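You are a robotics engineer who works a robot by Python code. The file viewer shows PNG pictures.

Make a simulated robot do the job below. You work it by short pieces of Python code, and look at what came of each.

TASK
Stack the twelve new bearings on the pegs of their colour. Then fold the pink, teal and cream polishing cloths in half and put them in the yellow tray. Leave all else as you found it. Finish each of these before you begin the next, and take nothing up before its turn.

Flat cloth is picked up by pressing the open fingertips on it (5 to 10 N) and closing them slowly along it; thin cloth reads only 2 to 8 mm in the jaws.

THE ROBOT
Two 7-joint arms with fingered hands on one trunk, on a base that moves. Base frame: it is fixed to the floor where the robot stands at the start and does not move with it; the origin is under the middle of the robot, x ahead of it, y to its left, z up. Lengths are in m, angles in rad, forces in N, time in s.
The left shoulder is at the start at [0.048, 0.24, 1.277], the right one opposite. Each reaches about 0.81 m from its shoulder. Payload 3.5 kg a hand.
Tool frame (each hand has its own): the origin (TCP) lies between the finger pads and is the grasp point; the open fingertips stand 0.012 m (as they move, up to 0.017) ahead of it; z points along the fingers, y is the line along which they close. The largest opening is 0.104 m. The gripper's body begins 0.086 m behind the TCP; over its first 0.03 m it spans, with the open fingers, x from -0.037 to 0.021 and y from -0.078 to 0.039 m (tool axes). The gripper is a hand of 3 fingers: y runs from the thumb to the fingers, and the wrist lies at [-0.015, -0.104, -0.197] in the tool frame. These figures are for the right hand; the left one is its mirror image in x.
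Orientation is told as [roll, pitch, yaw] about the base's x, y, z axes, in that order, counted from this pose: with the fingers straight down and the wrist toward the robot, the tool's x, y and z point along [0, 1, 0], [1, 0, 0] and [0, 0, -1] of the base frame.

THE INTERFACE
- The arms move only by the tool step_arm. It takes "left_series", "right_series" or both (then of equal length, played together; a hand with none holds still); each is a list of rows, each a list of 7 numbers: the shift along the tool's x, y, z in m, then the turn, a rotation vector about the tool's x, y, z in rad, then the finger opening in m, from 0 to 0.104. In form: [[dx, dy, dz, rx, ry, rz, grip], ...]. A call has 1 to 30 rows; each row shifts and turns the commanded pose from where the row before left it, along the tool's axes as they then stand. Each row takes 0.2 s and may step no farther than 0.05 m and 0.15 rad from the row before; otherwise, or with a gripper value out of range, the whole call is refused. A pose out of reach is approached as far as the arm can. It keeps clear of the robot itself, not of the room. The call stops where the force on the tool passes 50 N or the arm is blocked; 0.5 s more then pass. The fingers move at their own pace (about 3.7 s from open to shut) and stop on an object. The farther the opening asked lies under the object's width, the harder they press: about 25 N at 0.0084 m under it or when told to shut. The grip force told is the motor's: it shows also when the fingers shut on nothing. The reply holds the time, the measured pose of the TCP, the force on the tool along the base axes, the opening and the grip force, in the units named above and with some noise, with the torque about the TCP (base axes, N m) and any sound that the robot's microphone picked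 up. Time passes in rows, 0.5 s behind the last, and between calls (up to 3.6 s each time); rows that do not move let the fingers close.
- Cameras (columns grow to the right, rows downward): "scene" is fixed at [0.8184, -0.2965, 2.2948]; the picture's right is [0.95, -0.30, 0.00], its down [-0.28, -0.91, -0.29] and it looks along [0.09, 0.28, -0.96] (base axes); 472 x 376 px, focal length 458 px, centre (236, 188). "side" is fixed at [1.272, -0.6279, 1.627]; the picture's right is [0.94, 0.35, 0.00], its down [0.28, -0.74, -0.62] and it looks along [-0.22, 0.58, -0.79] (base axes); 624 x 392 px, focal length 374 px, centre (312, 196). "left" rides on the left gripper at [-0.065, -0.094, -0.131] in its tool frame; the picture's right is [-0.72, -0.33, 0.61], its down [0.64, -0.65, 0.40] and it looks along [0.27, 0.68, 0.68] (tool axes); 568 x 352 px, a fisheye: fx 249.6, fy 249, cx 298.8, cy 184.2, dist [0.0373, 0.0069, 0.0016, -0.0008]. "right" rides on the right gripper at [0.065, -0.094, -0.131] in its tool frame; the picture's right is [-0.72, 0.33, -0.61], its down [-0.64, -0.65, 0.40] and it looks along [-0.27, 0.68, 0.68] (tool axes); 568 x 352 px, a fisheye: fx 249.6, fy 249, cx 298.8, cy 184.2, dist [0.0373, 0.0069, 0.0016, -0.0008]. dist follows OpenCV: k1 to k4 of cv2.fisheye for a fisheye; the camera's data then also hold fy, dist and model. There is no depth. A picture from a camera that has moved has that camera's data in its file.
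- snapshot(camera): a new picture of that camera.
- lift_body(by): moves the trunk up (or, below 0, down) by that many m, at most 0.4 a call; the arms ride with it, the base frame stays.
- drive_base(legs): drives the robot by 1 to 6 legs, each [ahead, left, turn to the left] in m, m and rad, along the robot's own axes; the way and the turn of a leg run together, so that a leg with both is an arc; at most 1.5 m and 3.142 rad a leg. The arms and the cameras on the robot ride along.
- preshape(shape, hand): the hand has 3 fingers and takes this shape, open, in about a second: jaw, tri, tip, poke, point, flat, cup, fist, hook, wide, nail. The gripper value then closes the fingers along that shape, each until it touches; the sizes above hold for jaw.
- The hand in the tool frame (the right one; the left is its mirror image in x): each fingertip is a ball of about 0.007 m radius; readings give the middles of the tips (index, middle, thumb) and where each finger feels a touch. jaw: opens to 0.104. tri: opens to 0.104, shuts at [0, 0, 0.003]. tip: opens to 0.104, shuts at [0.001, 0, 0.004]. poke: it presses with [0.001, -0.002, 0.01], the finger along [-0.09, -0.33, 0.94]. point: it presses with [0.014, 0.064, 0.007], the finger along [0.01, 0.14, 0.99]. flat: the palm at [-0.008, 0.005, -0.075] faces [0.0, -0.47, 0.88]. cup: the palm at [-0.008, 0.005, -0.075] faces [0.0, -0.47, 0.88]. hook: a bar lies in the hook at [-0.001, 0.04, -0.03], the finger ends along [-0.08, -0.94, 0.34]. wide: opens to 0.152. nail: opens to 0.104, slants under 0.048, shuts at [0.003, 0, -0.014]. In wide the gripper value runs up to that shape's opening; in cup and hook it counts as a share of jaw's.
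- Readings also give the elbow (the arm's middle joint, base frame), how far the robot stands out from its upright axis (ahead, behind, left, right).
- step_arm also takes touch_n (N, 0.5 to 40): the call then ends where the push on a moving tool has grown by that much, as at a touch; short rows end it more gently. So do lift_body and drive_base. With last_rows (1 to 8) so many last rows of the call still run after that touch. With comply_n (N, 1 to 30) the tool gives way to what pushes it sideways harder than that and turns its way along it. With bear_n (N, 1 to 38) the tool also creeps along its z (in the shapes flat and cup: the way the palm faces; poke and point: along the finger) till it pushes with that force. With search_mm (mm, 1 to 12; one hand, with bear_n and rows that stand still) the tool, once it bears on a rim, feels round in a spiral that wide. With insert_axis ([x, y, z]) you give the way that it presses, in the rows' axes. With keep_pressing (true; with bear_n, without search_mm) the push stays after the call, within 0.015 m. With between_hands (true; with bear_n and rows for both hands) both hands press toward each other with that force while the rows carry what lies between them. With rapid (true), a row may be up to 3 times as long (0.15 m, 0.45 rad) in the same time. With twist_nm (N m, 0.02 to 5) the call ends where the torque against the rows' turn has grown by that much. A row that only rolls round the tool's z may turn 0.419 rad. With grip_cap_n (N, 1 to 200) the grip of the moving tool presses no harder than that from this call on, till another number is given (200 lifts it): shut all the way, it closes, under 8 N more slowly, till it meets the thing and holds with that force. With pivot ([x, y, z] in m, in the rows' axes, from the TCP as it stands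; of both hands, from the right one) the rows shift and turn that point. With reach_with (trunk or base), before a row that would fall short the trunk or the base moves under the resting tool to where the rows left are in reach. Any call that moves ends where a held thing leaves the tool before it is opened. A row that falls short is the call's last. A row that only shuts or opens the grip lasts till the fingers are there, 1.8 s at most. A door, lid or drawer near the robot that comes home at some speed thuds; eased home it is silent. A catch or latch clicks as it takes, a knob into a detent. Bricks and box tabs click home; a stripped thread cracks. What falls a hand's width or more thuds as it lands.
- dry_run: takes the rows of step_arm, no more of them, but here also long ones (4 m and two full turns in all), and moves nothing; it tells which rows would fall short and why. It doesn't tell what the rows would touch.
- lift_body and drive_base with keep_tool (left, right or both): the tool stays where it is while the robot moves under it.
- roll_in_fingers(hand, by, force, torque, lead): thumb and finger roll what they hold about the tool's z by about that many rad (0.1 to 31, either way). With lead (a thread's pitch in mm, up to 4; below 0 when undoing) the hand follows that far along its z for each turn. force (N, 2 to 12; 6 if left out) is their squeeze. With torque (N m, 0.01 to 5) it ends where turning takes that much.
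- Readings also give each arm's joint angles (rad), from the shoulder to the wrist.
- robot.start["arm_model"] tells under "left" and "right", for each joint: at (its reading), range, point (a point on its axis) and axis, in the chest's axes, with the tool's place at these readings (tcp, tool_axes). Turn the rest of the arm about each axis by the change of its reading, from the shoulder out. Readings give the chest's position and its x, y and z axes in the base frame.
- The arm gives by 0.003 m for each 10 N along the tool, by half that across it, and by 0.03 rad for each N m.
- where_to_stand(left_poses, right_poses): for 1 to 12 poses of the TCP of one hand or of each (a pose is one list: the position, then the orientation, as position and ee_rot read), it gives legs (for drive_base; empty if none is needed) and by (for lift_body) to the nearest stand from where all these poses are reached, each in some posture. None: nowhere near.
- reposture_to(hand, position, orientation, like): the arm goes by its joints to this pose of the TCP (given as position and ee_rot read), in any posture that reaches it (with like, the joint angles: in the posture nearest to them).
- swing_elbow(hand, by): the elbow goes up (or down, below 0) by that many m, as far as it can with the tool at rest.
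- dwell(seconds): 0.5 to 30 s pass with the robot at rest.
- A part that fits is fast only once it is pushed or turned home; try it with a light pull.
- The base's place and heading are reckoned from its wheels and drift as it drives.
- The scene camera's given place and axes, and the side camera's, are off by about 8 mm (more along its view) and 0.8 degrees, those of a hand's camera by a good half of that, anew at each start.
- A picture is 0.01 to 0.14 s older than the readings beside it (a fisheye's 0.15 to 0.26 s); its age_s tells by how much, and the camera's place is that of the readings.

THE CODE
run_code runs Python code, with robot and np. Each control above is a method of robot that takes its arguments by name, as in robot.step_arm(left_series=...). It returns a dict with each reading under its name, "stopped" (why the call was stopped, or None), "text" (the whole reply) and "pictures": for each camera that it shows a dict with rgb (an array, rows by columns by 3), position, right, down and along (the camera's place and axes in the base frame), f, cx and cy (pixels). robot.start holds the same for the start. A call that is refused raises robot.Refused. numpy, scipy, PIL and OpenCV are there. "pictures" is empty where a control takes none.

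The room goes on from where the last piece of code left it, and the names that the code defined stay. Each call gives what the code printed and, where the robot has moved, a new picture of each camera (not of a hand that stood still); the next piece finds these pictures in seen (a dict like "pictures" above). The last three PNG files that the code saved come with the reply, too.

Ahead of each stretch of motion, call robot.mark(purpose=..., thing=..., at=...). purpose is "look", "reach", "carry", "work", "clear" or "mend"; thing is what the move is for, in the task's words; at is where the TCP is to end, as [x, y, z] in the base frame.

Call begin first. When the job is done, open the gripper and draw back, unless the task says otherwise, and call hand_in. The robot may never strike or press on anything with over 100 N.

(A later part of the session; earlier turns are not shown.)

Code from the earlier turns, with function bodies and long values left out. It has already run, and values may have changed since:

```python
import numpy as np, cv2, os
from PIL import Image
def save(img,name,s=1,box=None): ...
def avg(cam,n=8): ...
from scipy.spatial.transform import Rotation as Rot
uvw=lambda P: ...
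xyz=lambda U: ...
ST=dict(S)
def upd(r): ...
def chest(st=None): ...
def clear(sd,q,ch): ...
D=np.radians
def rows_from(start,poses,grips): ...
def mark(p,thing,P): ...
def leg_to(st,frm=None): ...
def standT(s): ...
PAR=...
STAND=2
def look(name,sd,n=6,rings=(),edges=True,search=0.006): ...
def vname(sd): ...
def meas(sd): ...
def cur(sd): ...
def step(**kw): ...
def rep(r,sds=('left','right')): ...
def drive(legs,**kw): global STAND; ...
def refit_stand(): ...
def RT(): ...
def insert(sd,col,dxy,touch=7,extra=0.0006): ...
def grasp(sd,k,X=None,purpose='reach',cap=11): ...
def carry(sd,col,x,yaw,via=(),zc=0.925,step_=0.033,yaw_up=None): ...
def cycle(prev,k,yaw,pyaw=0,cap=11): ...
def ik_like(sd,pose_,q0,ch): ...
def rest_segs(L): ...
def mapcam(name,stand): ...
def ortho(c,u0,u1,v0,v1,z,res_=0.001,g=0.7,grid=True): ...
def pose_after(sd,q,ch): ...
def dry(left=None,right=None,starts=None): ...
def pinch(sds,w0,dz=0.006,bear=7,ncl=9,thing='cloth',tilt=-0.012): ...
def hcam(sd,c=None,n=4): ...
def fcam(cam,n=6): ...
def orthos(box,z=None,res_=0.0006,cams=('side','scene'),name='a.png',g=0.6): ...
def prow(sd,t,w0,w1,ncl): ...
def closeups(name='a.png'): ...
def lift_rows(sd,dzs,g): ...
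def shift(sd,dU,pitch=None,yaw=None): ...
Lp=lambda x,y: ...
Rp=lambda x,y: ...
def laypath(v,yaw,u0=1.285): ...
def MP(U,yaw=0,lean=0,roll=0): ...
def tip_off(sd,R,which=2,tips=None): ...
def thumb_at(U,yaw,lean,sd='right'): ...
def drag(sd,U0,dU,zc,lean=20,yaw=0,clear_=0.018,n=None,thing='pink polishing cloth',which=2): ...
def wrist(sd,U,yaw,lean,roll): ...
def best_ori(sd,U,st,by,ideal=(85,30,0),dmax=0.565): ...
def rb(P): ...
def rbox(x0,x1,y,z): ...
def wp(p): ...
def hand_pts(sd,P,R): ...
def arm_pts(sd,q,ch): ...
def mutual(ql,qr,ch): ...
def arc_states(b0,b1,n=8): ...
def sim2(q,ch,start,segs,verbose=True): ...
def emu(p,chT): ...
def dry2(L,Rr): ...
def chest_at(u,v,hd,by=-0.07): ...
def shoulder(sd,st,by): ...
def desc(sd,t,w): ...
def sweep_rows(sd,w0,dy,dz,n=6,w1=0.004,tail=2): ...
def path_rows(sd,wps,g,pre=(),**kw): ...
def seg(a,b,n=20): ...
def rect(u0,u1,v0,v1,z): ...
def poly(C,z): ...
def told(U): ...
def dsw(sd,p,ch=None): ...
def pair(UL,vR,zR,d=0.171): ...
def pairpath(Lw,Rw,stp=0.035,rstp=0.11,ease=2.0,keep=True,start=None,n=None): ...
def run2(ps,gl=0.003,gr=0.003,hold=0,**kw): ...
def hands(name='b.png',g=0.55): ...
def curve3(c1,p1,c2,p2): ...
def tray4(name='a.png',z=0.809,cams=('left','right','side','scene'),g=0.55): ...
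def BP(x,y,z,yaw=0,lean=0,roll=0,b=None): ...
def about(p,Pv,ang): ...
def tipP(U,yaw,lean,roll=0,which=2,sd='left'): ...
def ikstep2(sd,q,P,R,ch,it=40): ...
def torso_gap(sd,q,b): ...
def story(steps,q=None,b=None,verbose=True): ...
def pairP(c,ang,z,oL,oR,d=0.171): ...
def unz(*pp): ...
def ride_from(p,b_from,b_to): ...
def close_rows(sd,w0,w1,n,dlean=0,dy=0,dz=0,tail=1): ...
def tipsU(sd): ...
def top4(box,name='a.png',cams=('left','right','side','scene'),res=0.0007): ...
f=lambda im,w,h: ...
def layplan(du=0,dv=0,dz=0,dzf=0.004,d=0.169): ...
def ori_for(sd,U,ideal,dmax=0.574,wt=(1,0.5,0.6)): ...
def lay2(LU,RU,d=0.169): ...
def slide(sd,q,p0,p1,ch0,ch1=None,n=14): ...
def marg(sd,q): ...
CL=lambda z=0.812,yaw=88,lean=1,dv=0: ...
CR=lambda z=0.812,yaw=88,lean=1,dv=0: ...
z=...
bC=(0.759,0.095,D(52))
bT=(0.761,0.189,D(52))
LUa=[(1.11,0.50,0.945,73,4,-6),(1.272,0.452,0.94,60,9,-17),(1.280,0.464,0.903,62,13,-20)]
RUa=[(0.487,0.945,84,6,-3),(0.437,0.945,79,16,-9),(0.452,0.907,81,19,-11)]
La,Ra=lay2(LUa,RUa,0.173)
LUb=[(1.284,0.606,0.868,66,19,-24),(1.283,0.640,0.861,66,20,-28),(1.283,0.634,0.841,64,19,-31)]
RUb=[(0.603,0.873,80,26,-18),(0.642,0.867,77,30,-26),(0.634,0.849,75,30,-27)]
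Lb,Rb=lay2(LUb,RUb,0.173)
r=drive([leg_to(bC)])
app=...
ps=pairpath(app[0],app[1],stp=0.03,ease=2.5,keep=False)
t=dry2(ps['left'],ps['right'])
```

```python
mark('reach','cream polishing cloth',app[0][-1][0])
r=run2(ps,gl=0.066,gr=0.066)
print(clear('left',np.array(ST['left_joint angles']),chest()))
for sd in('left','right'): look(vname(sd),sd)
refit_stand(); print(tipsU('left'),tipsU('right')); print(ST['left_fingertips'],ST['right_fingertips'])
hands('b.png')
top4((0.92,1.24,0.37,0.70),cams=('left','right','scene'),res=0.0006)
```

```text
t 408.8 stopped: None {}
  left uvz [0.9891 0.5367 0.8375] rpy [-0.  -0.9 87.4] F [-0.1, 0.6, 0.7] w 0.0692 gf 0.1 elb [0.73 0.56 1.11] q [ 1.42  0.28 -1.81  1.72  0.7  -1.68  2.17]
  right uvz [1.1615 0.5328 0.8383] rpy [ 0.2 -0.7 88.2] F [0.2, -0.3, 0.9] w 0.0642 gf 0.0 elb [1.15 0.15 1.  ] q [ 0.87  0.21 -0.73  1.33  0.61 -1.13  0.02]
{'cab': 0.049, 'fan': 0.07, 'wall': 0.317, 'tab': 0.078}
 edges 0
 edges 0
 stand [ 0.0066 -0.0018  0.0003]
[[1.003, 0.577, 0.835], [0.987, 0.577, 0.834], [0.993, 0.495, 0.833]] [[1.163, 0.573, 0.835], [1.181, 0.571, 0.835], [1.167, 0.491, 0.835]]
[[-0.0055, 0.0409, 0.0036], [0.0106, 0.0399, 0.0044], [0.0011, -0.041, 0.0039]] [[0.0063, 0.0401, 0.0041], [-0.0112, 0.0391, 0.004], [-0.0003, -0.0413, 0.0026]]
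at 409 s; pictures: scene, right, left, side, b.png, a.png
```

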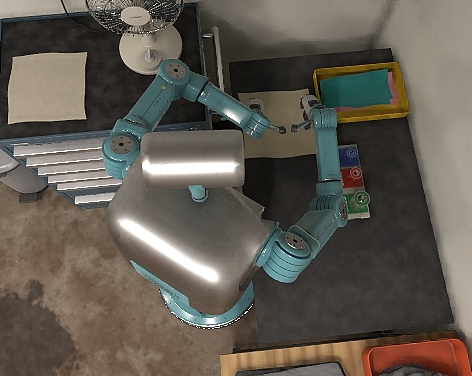

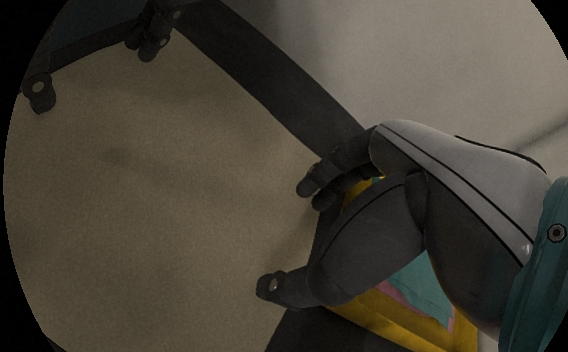

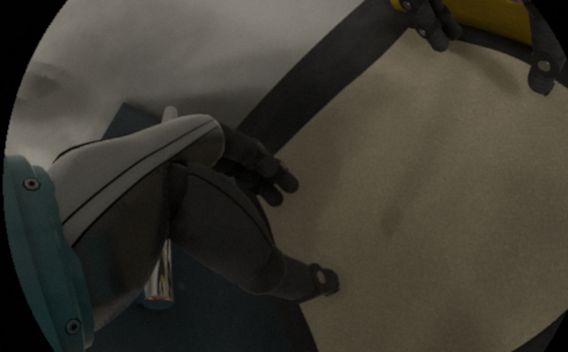

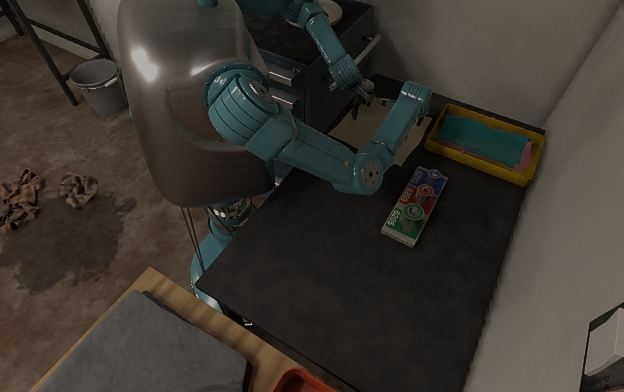

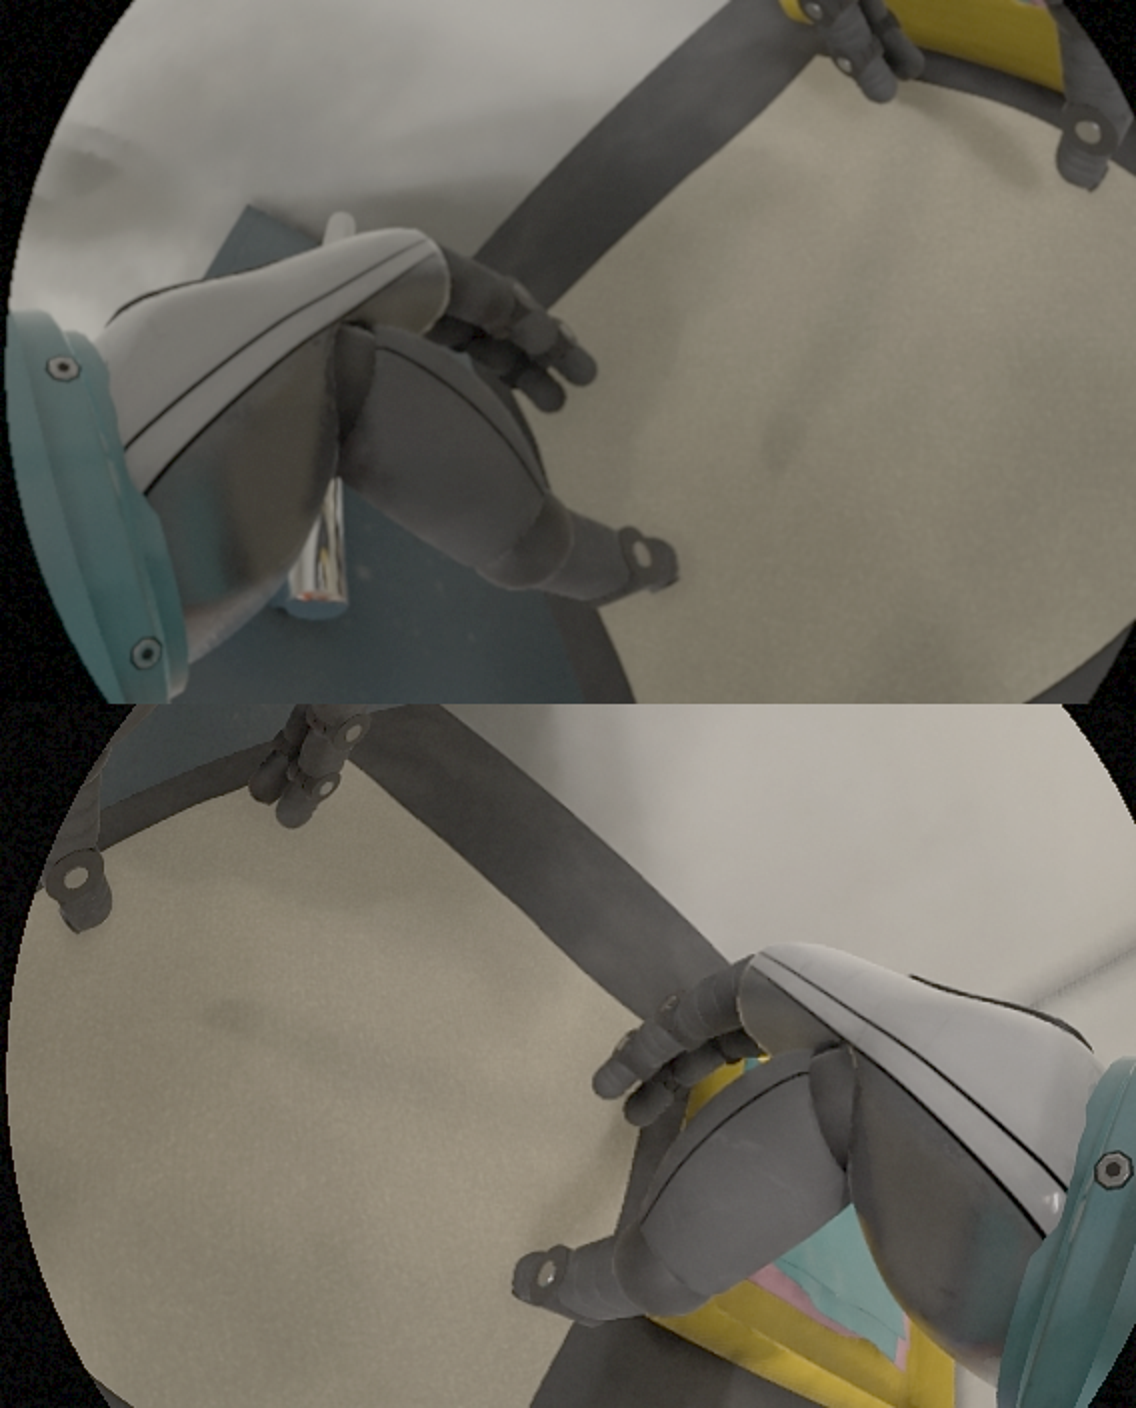

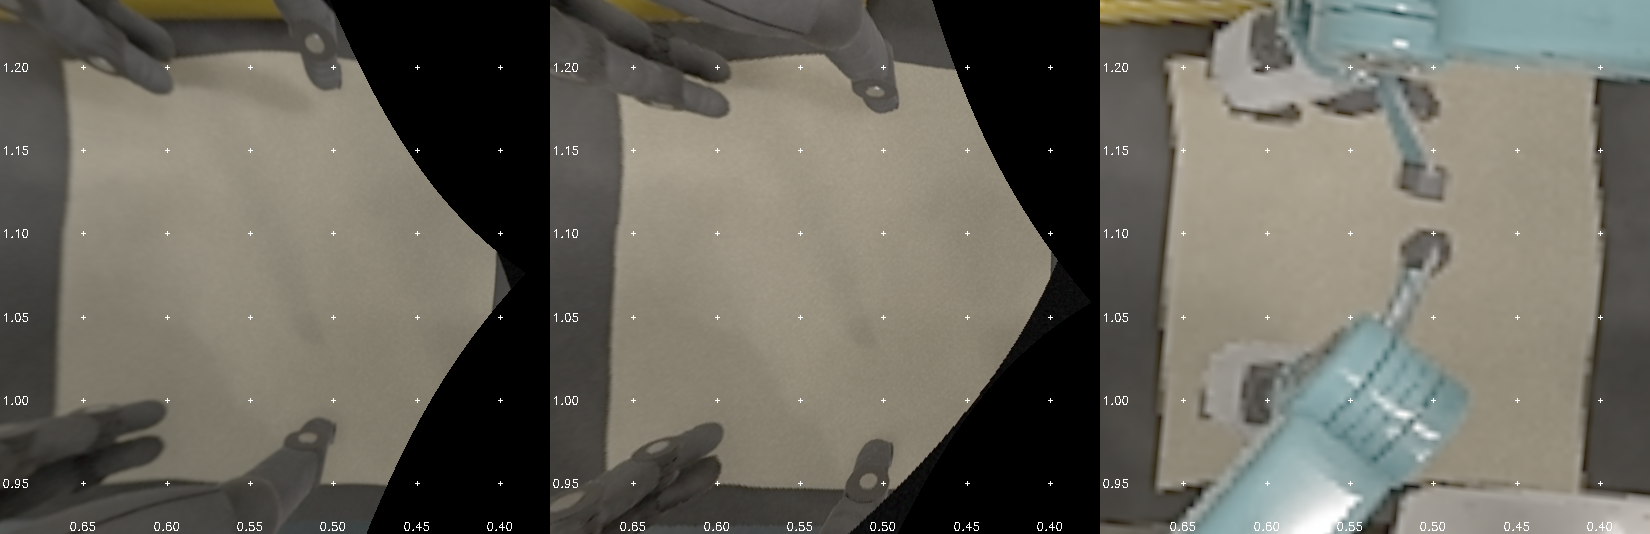

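```python
T0={sd:(np.array(ST[sd+'_force']),np.array(ST[sd+'_wrist_torque'])) for sd in('left','right')}
def gotoU(sd,U,yaw,lean,roll=0):
    # place the TCP at map point U using the present stand estimate
    Rm,tm=standT(PAR['s_%d'%STAND]); return Rm.T@(xyz(U)-tm),MP(U,yaw,lean,roll)[1]
print(uvw(gotoU('left',[0.991,0.537,0.816],88,0.5)[0]),uvw(MP([0.991,0.537,0.816])[0]))
L1=gotoU('left',[0.991,0.537,0.8155],87.6,0.5); R1=gotoU('right',[1.165,0.531,0.8155],88.4,1.0)
mark('reach','cream polishing cloth',L1[0])
ps=pairpath([L1],[R1],keep=False,n=4,ease=1.0)
r=run2(ps,gl=0.066,gr=0.066)
r=step(left_series=z(0.066,6),right_series=z(0.066,6),bear_n=8); rep(r)
def split(sd):
    R=meas(sd)[1]; F=np.array(ST[sd+'_force'])-T0[sd][0]; M=np.array(ST[sd+'_wrist_torque'])-T0[sd][1]
    t=np.array(ST[sd+'_fingertips']); yf=t[:2,1].mean(); yt=t[2,1]; Ft=R.T@F; Mt=R.T@M
    N=-Ft[2]; Mx=Mt[0]+0.011*Ft[1]   # Mx = -(yf*Nf+yt*Nt) - z*Fy
    Nf=(-Mx-yt*N)/(yf-yt); return dict(N=round(N,1),fingers=round(Nf,1),thumb=round(N-Nf,1),My=round(Mt[1],3))
print(split('left'),split('right')); print(tipsU('left'),tipsU('right')); print([l for l in r['text'].split('\n') if 'touch' in l or 'fingertips' in l])
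```

```text
[0.9843 0.5376 0.816 ] [0.9843 0.5376 0.816 ]
t 410.1 stopped: None {}
  left uvz [0.9848 0.5372 0.8156] rpy [ 0.1 -0.4 87.5] F [-0.4, 0.6, 0.3] w 0.0692 gf 0.2 elb [0.73 0.55 1.1 ] q [ 1.38  0.29 -1.83  1.68  0.66 -1.64  2.17]
  right uvz [1.1586 0.5315 0.8154] rpy [ 0.1 -1.  88.5] F [0.3, 0.1, 0.7] w 0.0642 gf 0.0 elb [1.15 0.15 0.99] q [ 0.84  0.2  -0.74  1.29  0.6  -1.07 -0.  ]
Traceback (most recent call last):
  File "code185", line 10, in <module>
    r=step(left_series=z(0.066,6),right_series=z(0.066,6),bear_n=8); rep(r)
                       ~^^^^^^^^^
TypeError: 'float' object is not callable
at 410 s; pictures: scene, right, left, side
```

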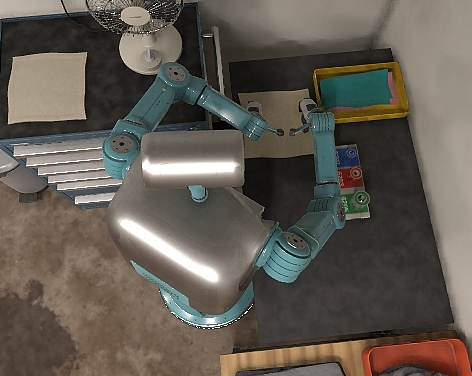

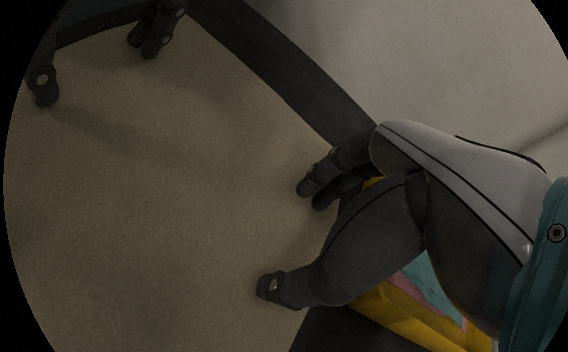

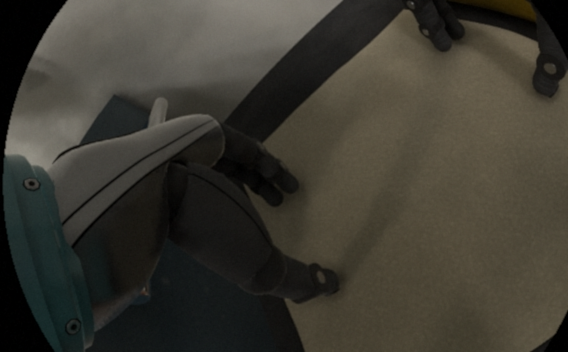

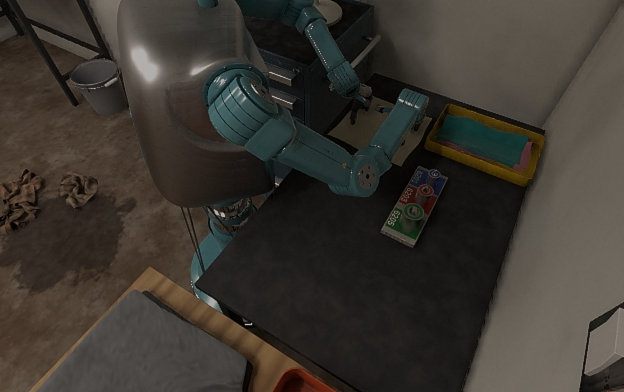

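```python
still=lambda g,n:[[0,0,0,0,0,0,g]]*n
T0={sd:(np.array(ST[sd+'_force']),np.array(ST[sd+'_wrist_torque'])) for sd in('left','right')}
def split(sd):
    R=meas(sd)[1]; F=np.array(ST[sd+'_force'])-T0[sd][0]; M=np.array(ST[sd+'_wrist_torque'])-T0[sd][1]
    t=np.array(ST[sd+'_fingertips']); yf=t[:2,1].mean(); yt=t[2,1]; Ft=R.T@F; Mt=R.T@M
    N=-Ft[2]; Mx=Mt[0]+0.011*Ft[1]
    Nf=(-Mx-yt*N)/(yf-yt); return dict(N=round(float(N),1),fingers=round(float(Nf),1),thumb=round(float(N-Nf),1),My=round(float(Mt[1]),3))
mark('work','cream polishing cloth',cur('left')[0])
r=step(left_series=still(0.066,6),right_series=still(0.066,6),bear_n=8); rep(r)
print(split('left'),split('right')); print(tipsU('left'),tipsU('right')); print([l for l in r['text'].split('\n') if 'touch' in l or 'fingertips' in l])
top4((0.92,1.24,0.37,0.70),cams=('left','right','scene'),res=0.0006)
```

```text
t 411.8 stopped: None {'left_mean force': [-0.31, -0.04, 6.76], 'right_mean force': [0.57, 0.09, 6.21]}
  left uvz [0.9851 0.5376 0.8122] rpy [ 0.  -0.4 87.5] F [-0.7, -0.1, 8.2] w 0.0631 gf 1.6 elb [0.73 0.55 1.1 ] q [ 1.37  0.28 -1.83  1.67  0.65 -1.63  2.17]
  right uvz [1.1581 0.532  0.8129] rpy [ 0.  -0.9 88.5] F [0.7, 0.2, 8.0] w 0.0684 gf 0.1 elb [1.15 0.15 0.99] q [ 0.84  0.19 -0.74  1.28  0.6  -1.06 -0.01]
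{'N': 7.9, 'fingers': 3.6, 'thumb': 4.3, 'My': 0.123} {'N': 7.3, 'fingers': 0.0, 'thumb': 7.3, 'My': -0.012}
[[0.999, 0.572, 0.808], [0.982, 0.575, 0.809], [0.989, 0.496, 0.809]] [[1.16, 0.572, 0.809], [1.177, 0.57, 0.81], [1.165, 0.491, 0.81]]
['left_fingertips: [[-0.0057, 0.0357, 0.0042], [0.0114, 0.0374, 0.0036], [0.0007, -0.0406, 0.003]]', 'right_fingertips: [[0.0063, 0.0401, 0.0041], [-0.0112, 0.0391, 0.004], [-0.0008, -0.0409, 0.0027]]']
at 412 s; pictures: scene, right, left, side, a.png
```

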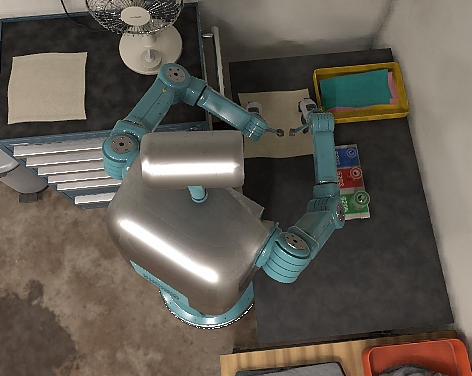

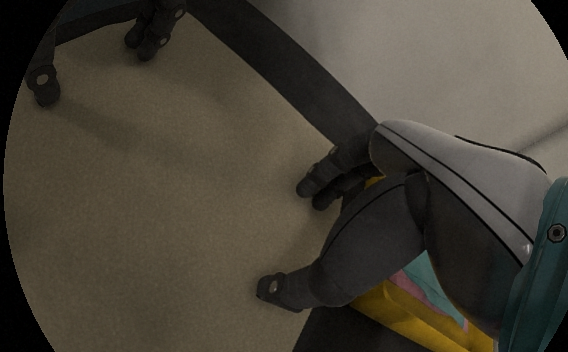

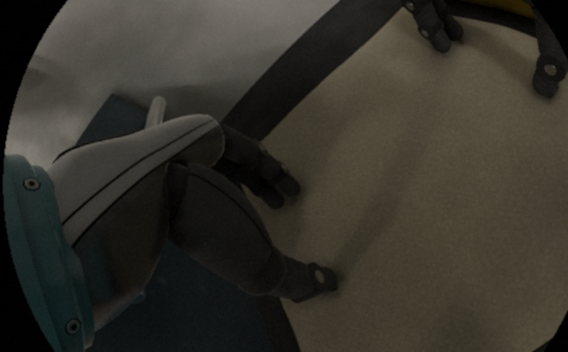

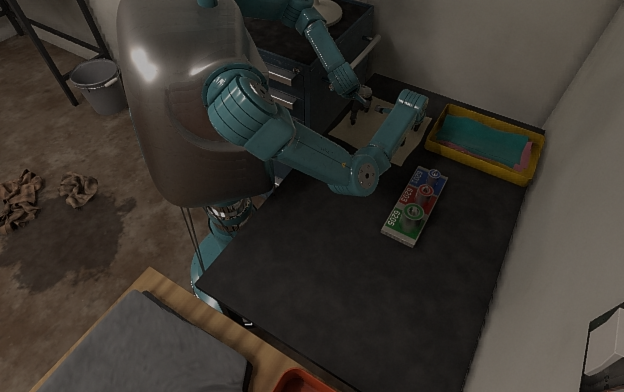

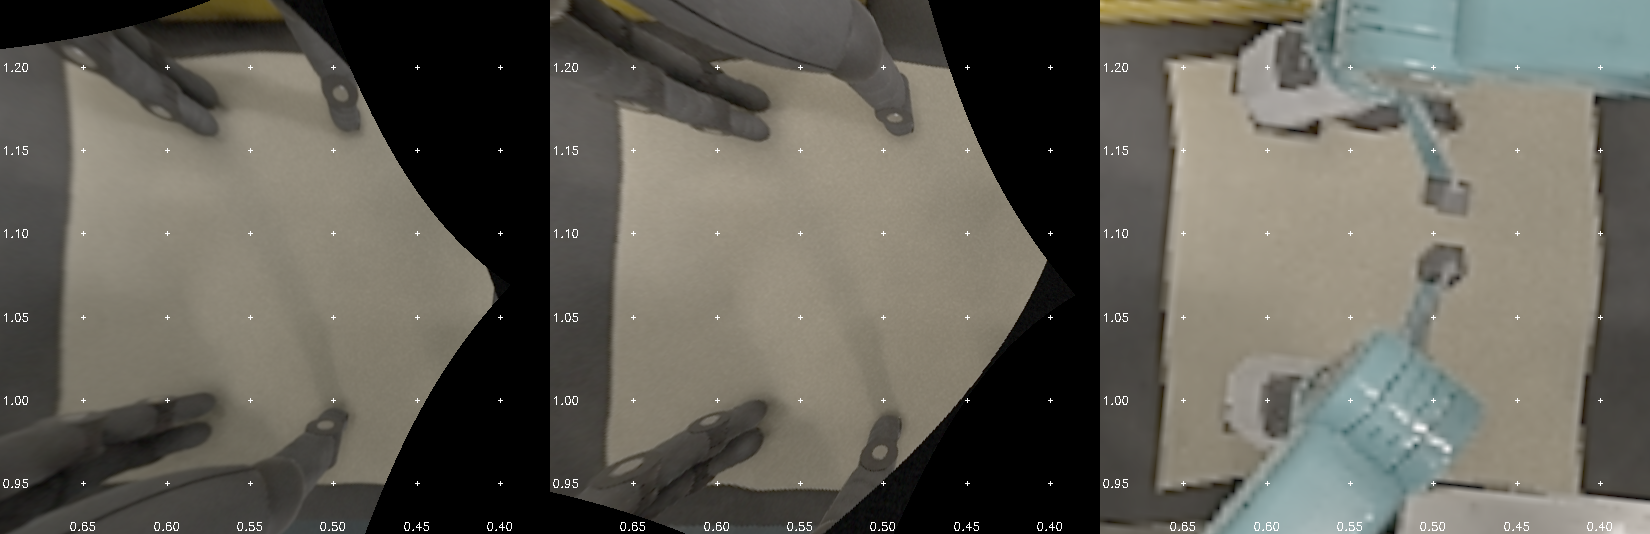

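```python
def gather(sd,w0,w1,n,dlean=0,pre=0,dz=0,fix=1.0,tail=0):
    P,R=cur(sd); hy=R[:,1]*[1,1,0]; hy/=np.linalg.norm(hy); ax=np.cross(hy,[0,0,1]); ps=[]; gs=[]
    for i in range(pre+n+tail):
        k=min(1,(i+1)/max(pre,1)); s=np.clip((i+1-pre)/n,0,1)
        ps.append((P+hy*fix*(w0-w1)/2*s+[0,0,-dz*k],Rot.from_rotvec(ax*D(dlean)*k).as_matrix()@R)); gs.append(w0+(w1-w0)*s)
    return rows_from((P,R),ps,gs)
r=step(left_series=gather('left',0.066,0.03,9,pre=2,tail=1),right_series=gather('right',0.066,0.03,9,dlean=-1.1,pre=2,dz=0.0006,tail=1),bear_n=8,grip_cap_n=8); rep(r)
print(split('left'),split('right')); print(tipsU('left'),tipsU('right')); print([l for l in r['text'].split('\n') if 'touch' in l or 'fingertips' in l])
hands('b.png')
top4((0.92,1.24,0.37,0.70),cams=('left','right','scene'),res=0.0006)
```

```text
t 414.7 stopped: None {}
  left uvz [0.9857 0.555  0.8116] rpy [-0.  -0.5 87.5] F [0.1, -0.3, 7.5] w 0.0258 gf 2.3 elb [0.73 0.56 1.1 ] q [ 1.37  0.3  -1.82  1.64  0.65 -1.59  2.13]
  right uvz [1.159  0.5494 0.812 ] rpy [-0.1  0.2 88.6] F [-0.9, -3.3, 9.2] w 0.0285 gf 1.6 elb [1.14 0.17 1.  ] q [ 0.9   0.13 -0.75  1.14  0.6  -1.04 -0.04]
{'N': 7.2, 'fingers': 4.8, 'thumb': 2.4, 'My': 0.102} {'N': 8.5, 'fingers': 4.2, 'thumb': 4.3, 'My': -0.034}
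[[0.999, 0.57, 0.809], [0.983, 0.575, 0.809], [0.991, 0.538, 0.809]] [[1.16, 0.565, 0.809], [1.177, 0.567, 0.809], [1.166, 0.526, 0.809]]
['left_fingertips: [[-0.006, 0.0159, 0.0031], [0.0103, 0.0201, 0.0027], [0.0007, -0.0168, 0.0026]]', 'right_fingertips: [[0.0062, 0.016, 0.003], [-0.0111, 0.0187, 0.0031], [-0.0004, -0.0229, 0.0032]]']
at 415 s; pictures: scene, right, left, side, b.png, a.png
```

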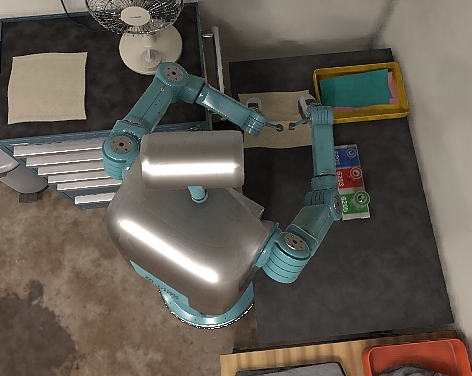

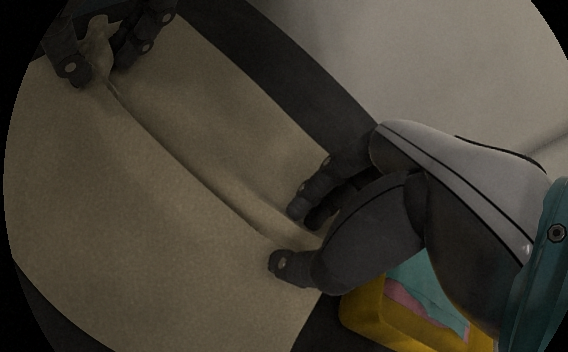

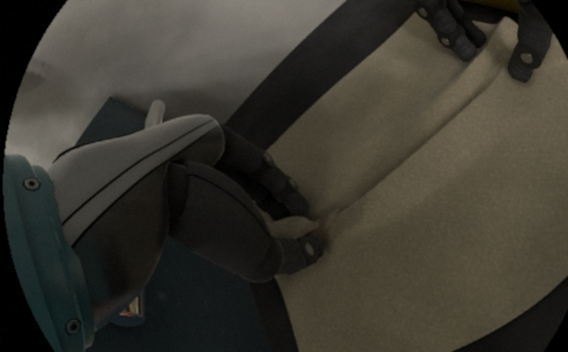

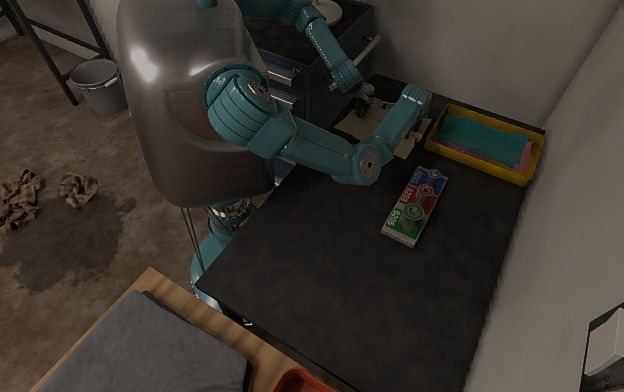

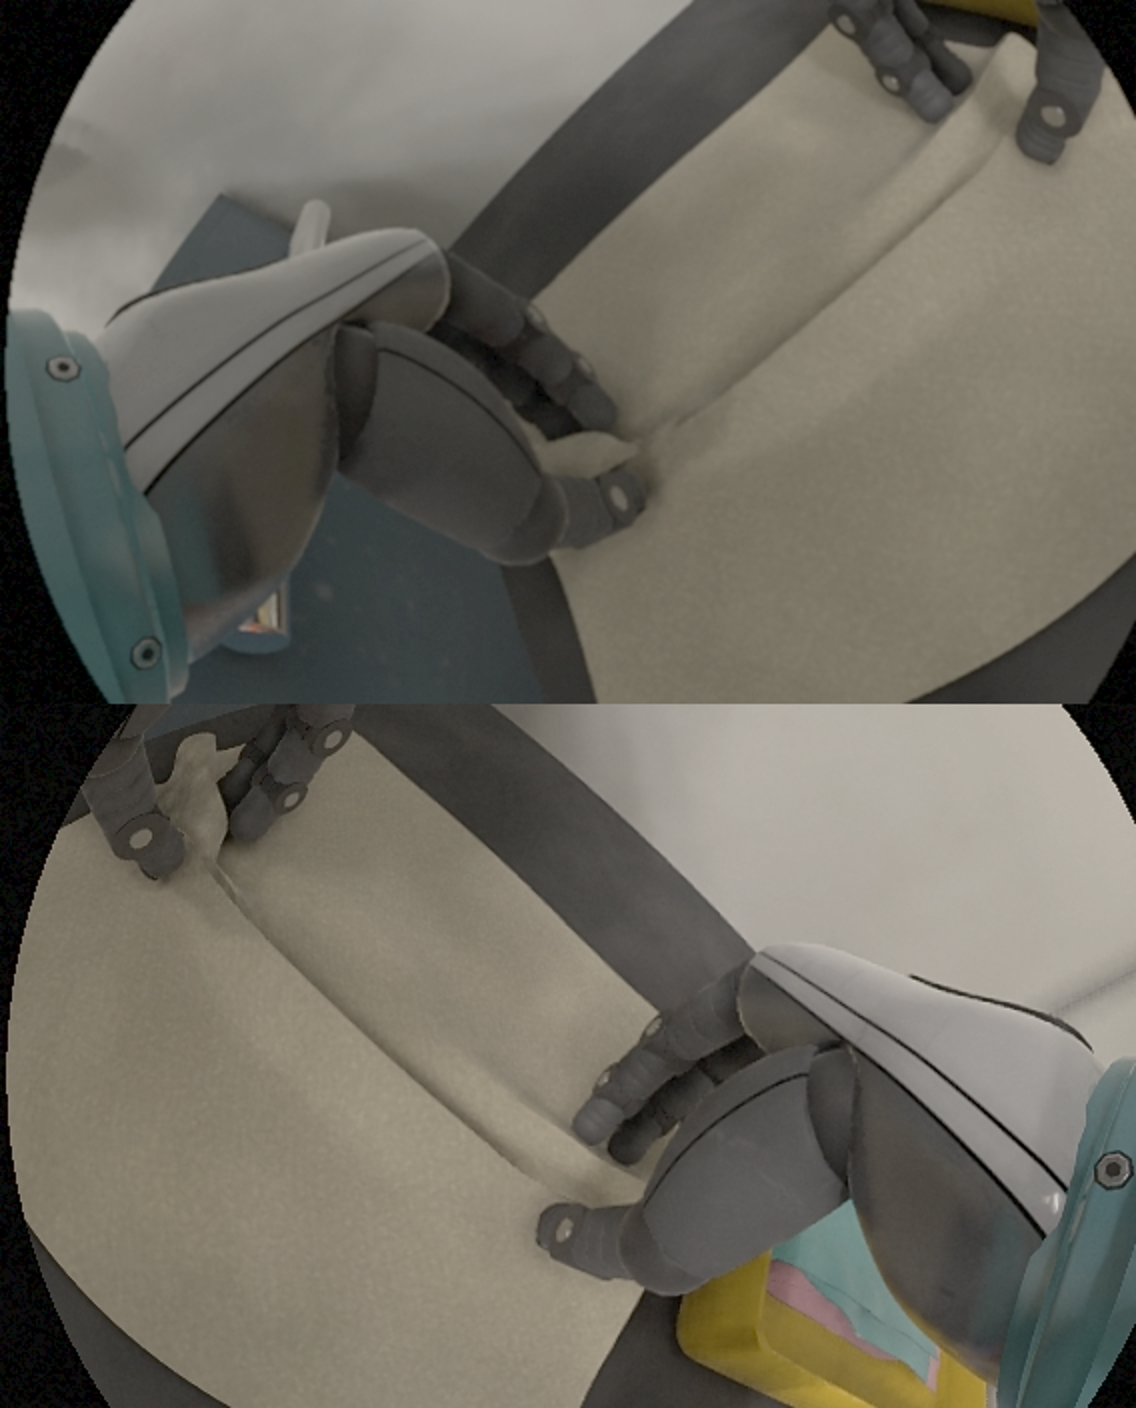

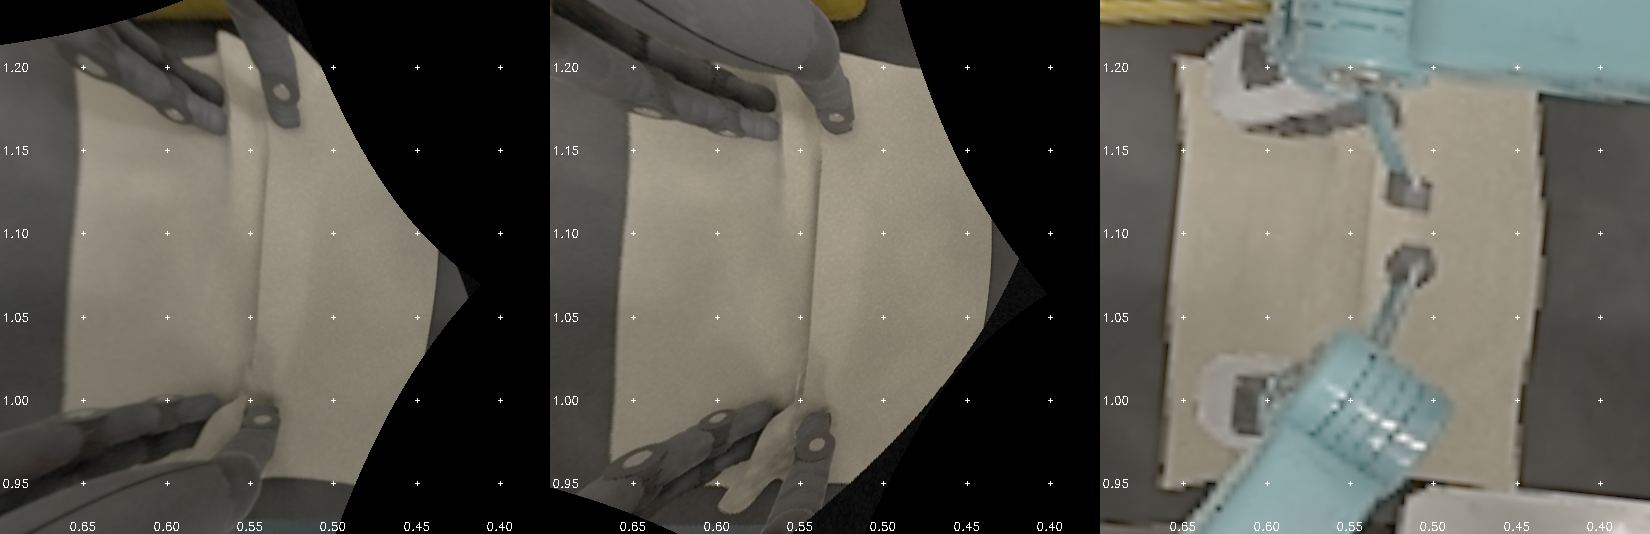

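```python
def con(im,lo=20,hi=None):
    x=im.astype(float); hi=hi or np.percentile(x,99.5); return (np.clip((x-lo)/(hi-lo),0,1)**0.8*255).astype(np.uint8)
A=avg('left',14)['f32']; B=avg('right',14)['f32']
f=lambda im,w,h:np.array(Image.fromarray(im).resize((w,h),Image.BICUBIC))
Image.fromarray(np.concatenate([np.concatenate([f(con(A[170:290,250:370]),660,660),f(con(B[180:300,220:340]),660,660)],1),np.concatenate([f(con(B[0:120,50:170]),660,660),f(con(A[0:120,420:540]),660,660)],1)],0)).save('a.png')
S=avg('side',14)['f32']; save(con(S[80:180,330:450]),'b.png',s=8)
```

```text
at 415 s; pictures: a.png, b.png
```

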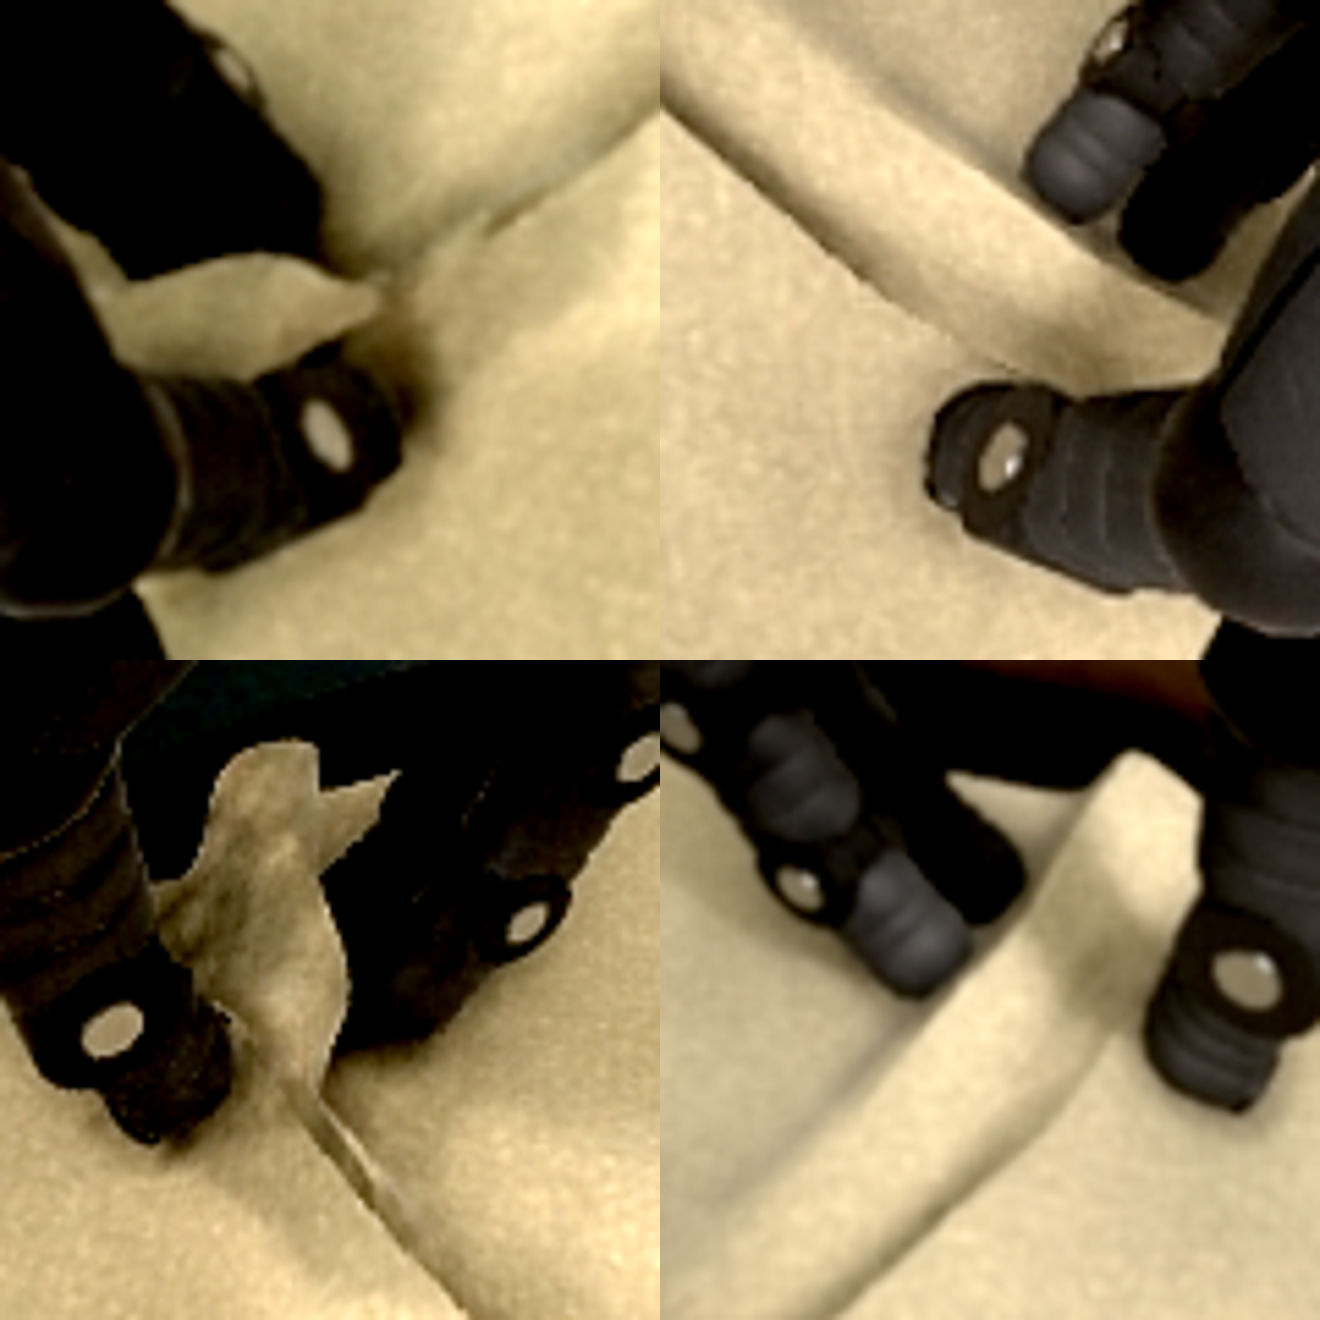

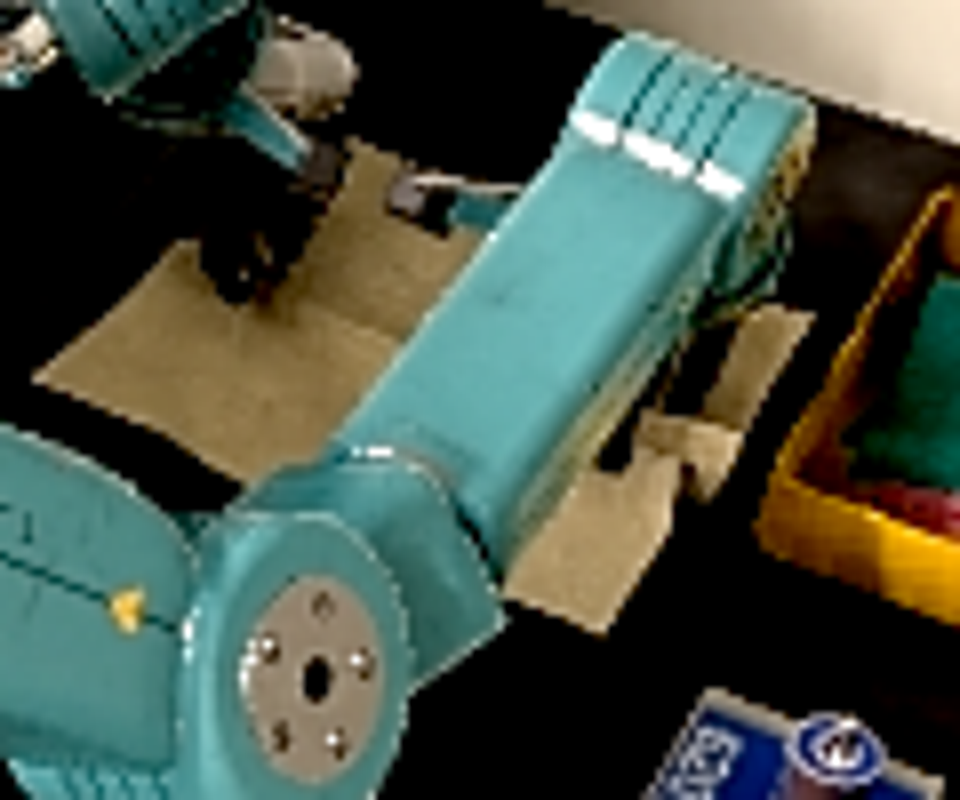

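```python
r=step(left_series=gather('left',0.03,0.003,7,dlean=0.8,fix=0.8,tail=2),right_series=gather('right',0.03,0.003,7,dlean=0.5,fix=0.8,tail=2),bear_n=6,grip_cap_n=8); rep(r)
print(split('left'),split('right')); print(tipsU('left'),tipsU('right')); print([l for l in r['text'].split('\n') if 'touch' in l or 'fingertips' in l])
def close4(name='a.png'):
    A=avg('left',10)['f32']; B=avg('right',10)['f32']; c=lambda x:con(x,5)
    Image.fromarray(np.concatenate([np.concatenate([f(c(A[170:290,250:370]),560,560),f(c(B[180:300,220:340]),560,560)],1),np.concatenate([f(c(B[0:120,50:170]),560,560),f(c(A[0:120,420:540]),560,560)],1)],0)).save(name)
close4('c.png'); hands('b.png')
top4((0.92,1.24,0.37,0.70),cams=('left','right','scene'),res=0.0006)
```

```text
t 417.1 stopped: None {'text': "clock: 417.1\nleft_position: [1.0733, 0.3724, 0.8111]\nleft_ee_rot: [-0.003, -0.018, 1.34]\nleft_force: [0.5, -1.8, 3.5]\nleft_mean force: [0.33, -2.42, 5.08]\nleft_wrist_torque: [-0.12, -0.04, -0.06]\nleft_grip_width: 0.011\nleft_gripper_force: 8.0\nleft_shape: wide\nleft_fingertips: [[-0.005, 0.008, 0.002], [0.0112, 0.0115, 0.0024], [-0.001, -0.0087, 0.0013]]\nleft_joint angles: [1.374, 0.314, -1.819, 1.625, 0.639, -1.576, 2.117]\nleft_elbow: [0.813, 0.415, 1.102]\nright_position: [1.2426, 0.3357, 0.8112]\nright_ee_rot: [-0.002, -0.007, 1.36]\nright_force: [-0.5, -3.5, 6.9]\nright_mean force: [-0.52, -3.57, 6.75]\nright_wrist_torque: [-0.05, 0.05, 0.02]\nright_grip_width: 0.0125\nright_gripper_force: 7.7\nright_shape: jaw\nright_fingertips: [[0.0055, 0.007, 0.0021], [-0.0109, 0.0091, 0.0018], [0.0011, -0.0109, 0.0016]]\nright_joint angles: [0.918, 0.106, -0.75, 1.089, 0.606, -1.011, -0.056]\nright_elbow: [1.149, -0.036, 1.006]\nleft joints allow a turn about the tool's z of: [1.571, -1.571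]\nright joints allow a turn about the tool's z of: [1.047, -0.698]\ntrunk travel left (down, up): [-0.3, 0.454]\nrobot x, y, heading: [0.7591, -0.0444, 0.724]\nstands out: [0.66, 0.24, 0.37, 0.33]\nchest position: [0.7939, -0.0131, 1.2058]\nchest axes: [[0.7426, 0.6577, -0.1265], [-0.663, 0.7486, 0.0004], [0.095, 0.0836, 0.992]]", 'clock': 417.1, 'left_position': [1.0733, 0.3724, 0.8111], 'left_ee_rot': [-0.003, -0.018, 1.34], 'left_force': [0.5, -1.8, 3.5], 'left_mean force': [0.33, -2.42, 5.08], 'left_wrist_torque': [-0.12, -0.04, -0.06], 'left_grip_width': 0.011, 'left_gripper_force': 8.0, 'left_shape': 'wide', 'left_fingertips': [[-0.005, 0.008, 0.002], [0.0112, 0.0115, 0.0024], [-0.001, -0.0087, 0.0013]], 'left_joint angles': [1.374, 0.314, -1.819, 1.625, 0.639, -1.576, 2.117], 'left_elbow': [0.813, 0.415, 1.102], 'right_position': [1.2426, 0.3357, 0.8112], 'right_ee_rot': [-0.002, -0.007, 1.36], 'right_force': [-0.5, -3.5, 6.9], 'right_mean force': [-0.52, -3.57, 6.75], 'right_wrist_torque': [-0.05, 0.05, 0.02], 'right_grip_width': 0.0125, 'right_gripper_force': 7.7, 'right_shape': 'jaw', 'right_fingertips': [[0.0055, 0.007, 0.0021], [-0.0109, 0.0091, 0.0018], [0.0011, -0.0109, 0.0016]], 'right_joint angles': [0.918, 0.106, -0.75, 1.089, 0.606, -1.011, -0.056], 'right_elbow': [1.149, -0.036, 1.006], 'trunk travel left (down, up)': [-0.3, 0.454], 'robot x, y, heading': [0.7591, -0.0444, 0.724], 'stands out': [0.66, 0.24, 0.37, 0.33], 'chest position': [0.7939, -0.0131, 1.2058], 'chest axes': [[0.7426, 0.6577, -0.1265], [-0.663, 0.7486, 0.0004], [0.095, 0.0836, 0.992]], 'pictures': {}}
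  left uvz [0.986  0.5644 0.8111] rpy [-0.2 -1.  87.4] F [0.5, -1.8, 3.5] w 0.011 gf 8.0 elb [0.72 0.56 1.1 ] q [ 1.37  0.31 -1.82  1.62  0.64 -1.58  2.12]
  right uvz [1.1591 0.5596 0.8112] rpy [-0.1 -0.4 88.6] F [-0.5, -3.5, 6.9] w 0.0125 gf 7.7 elb [1.14 0.18 1.01] q [ 0.92  0.11 -0.75  1.09  0.61 -1.01 -0.06]
{'N': 3.2, 'fingers': 1.5, 'thumb': 1.7, 'My': -0.036} {'N': 6.2, 'fingers': 7.5, 'thumb': -1.3, 'My': 0.028}
[[0.998, 0.572, 0.809], [0.982, 0.576, 0.809], [0.993, 0.555, 0.81]] [[1.161, 0.566, 0.809], [1.177, 0.568, 0.809], [1.164, 0.548, 0.81]]
['left_fingertips: [[-0.005, 0.008, 0.002], [0.0112, 0.0115, 0.0024], [-0.001, -0.0087, 0.0013]]', 'right_fingertips: [[0.0055, 0.007, 0.0021], [-0.0109, 0.0091, 0.0018], [0.0011, -0.0109, 0.0016]]']
at 417 s; pictures: scene, right, left, side, c.png, b.png, a.png
```

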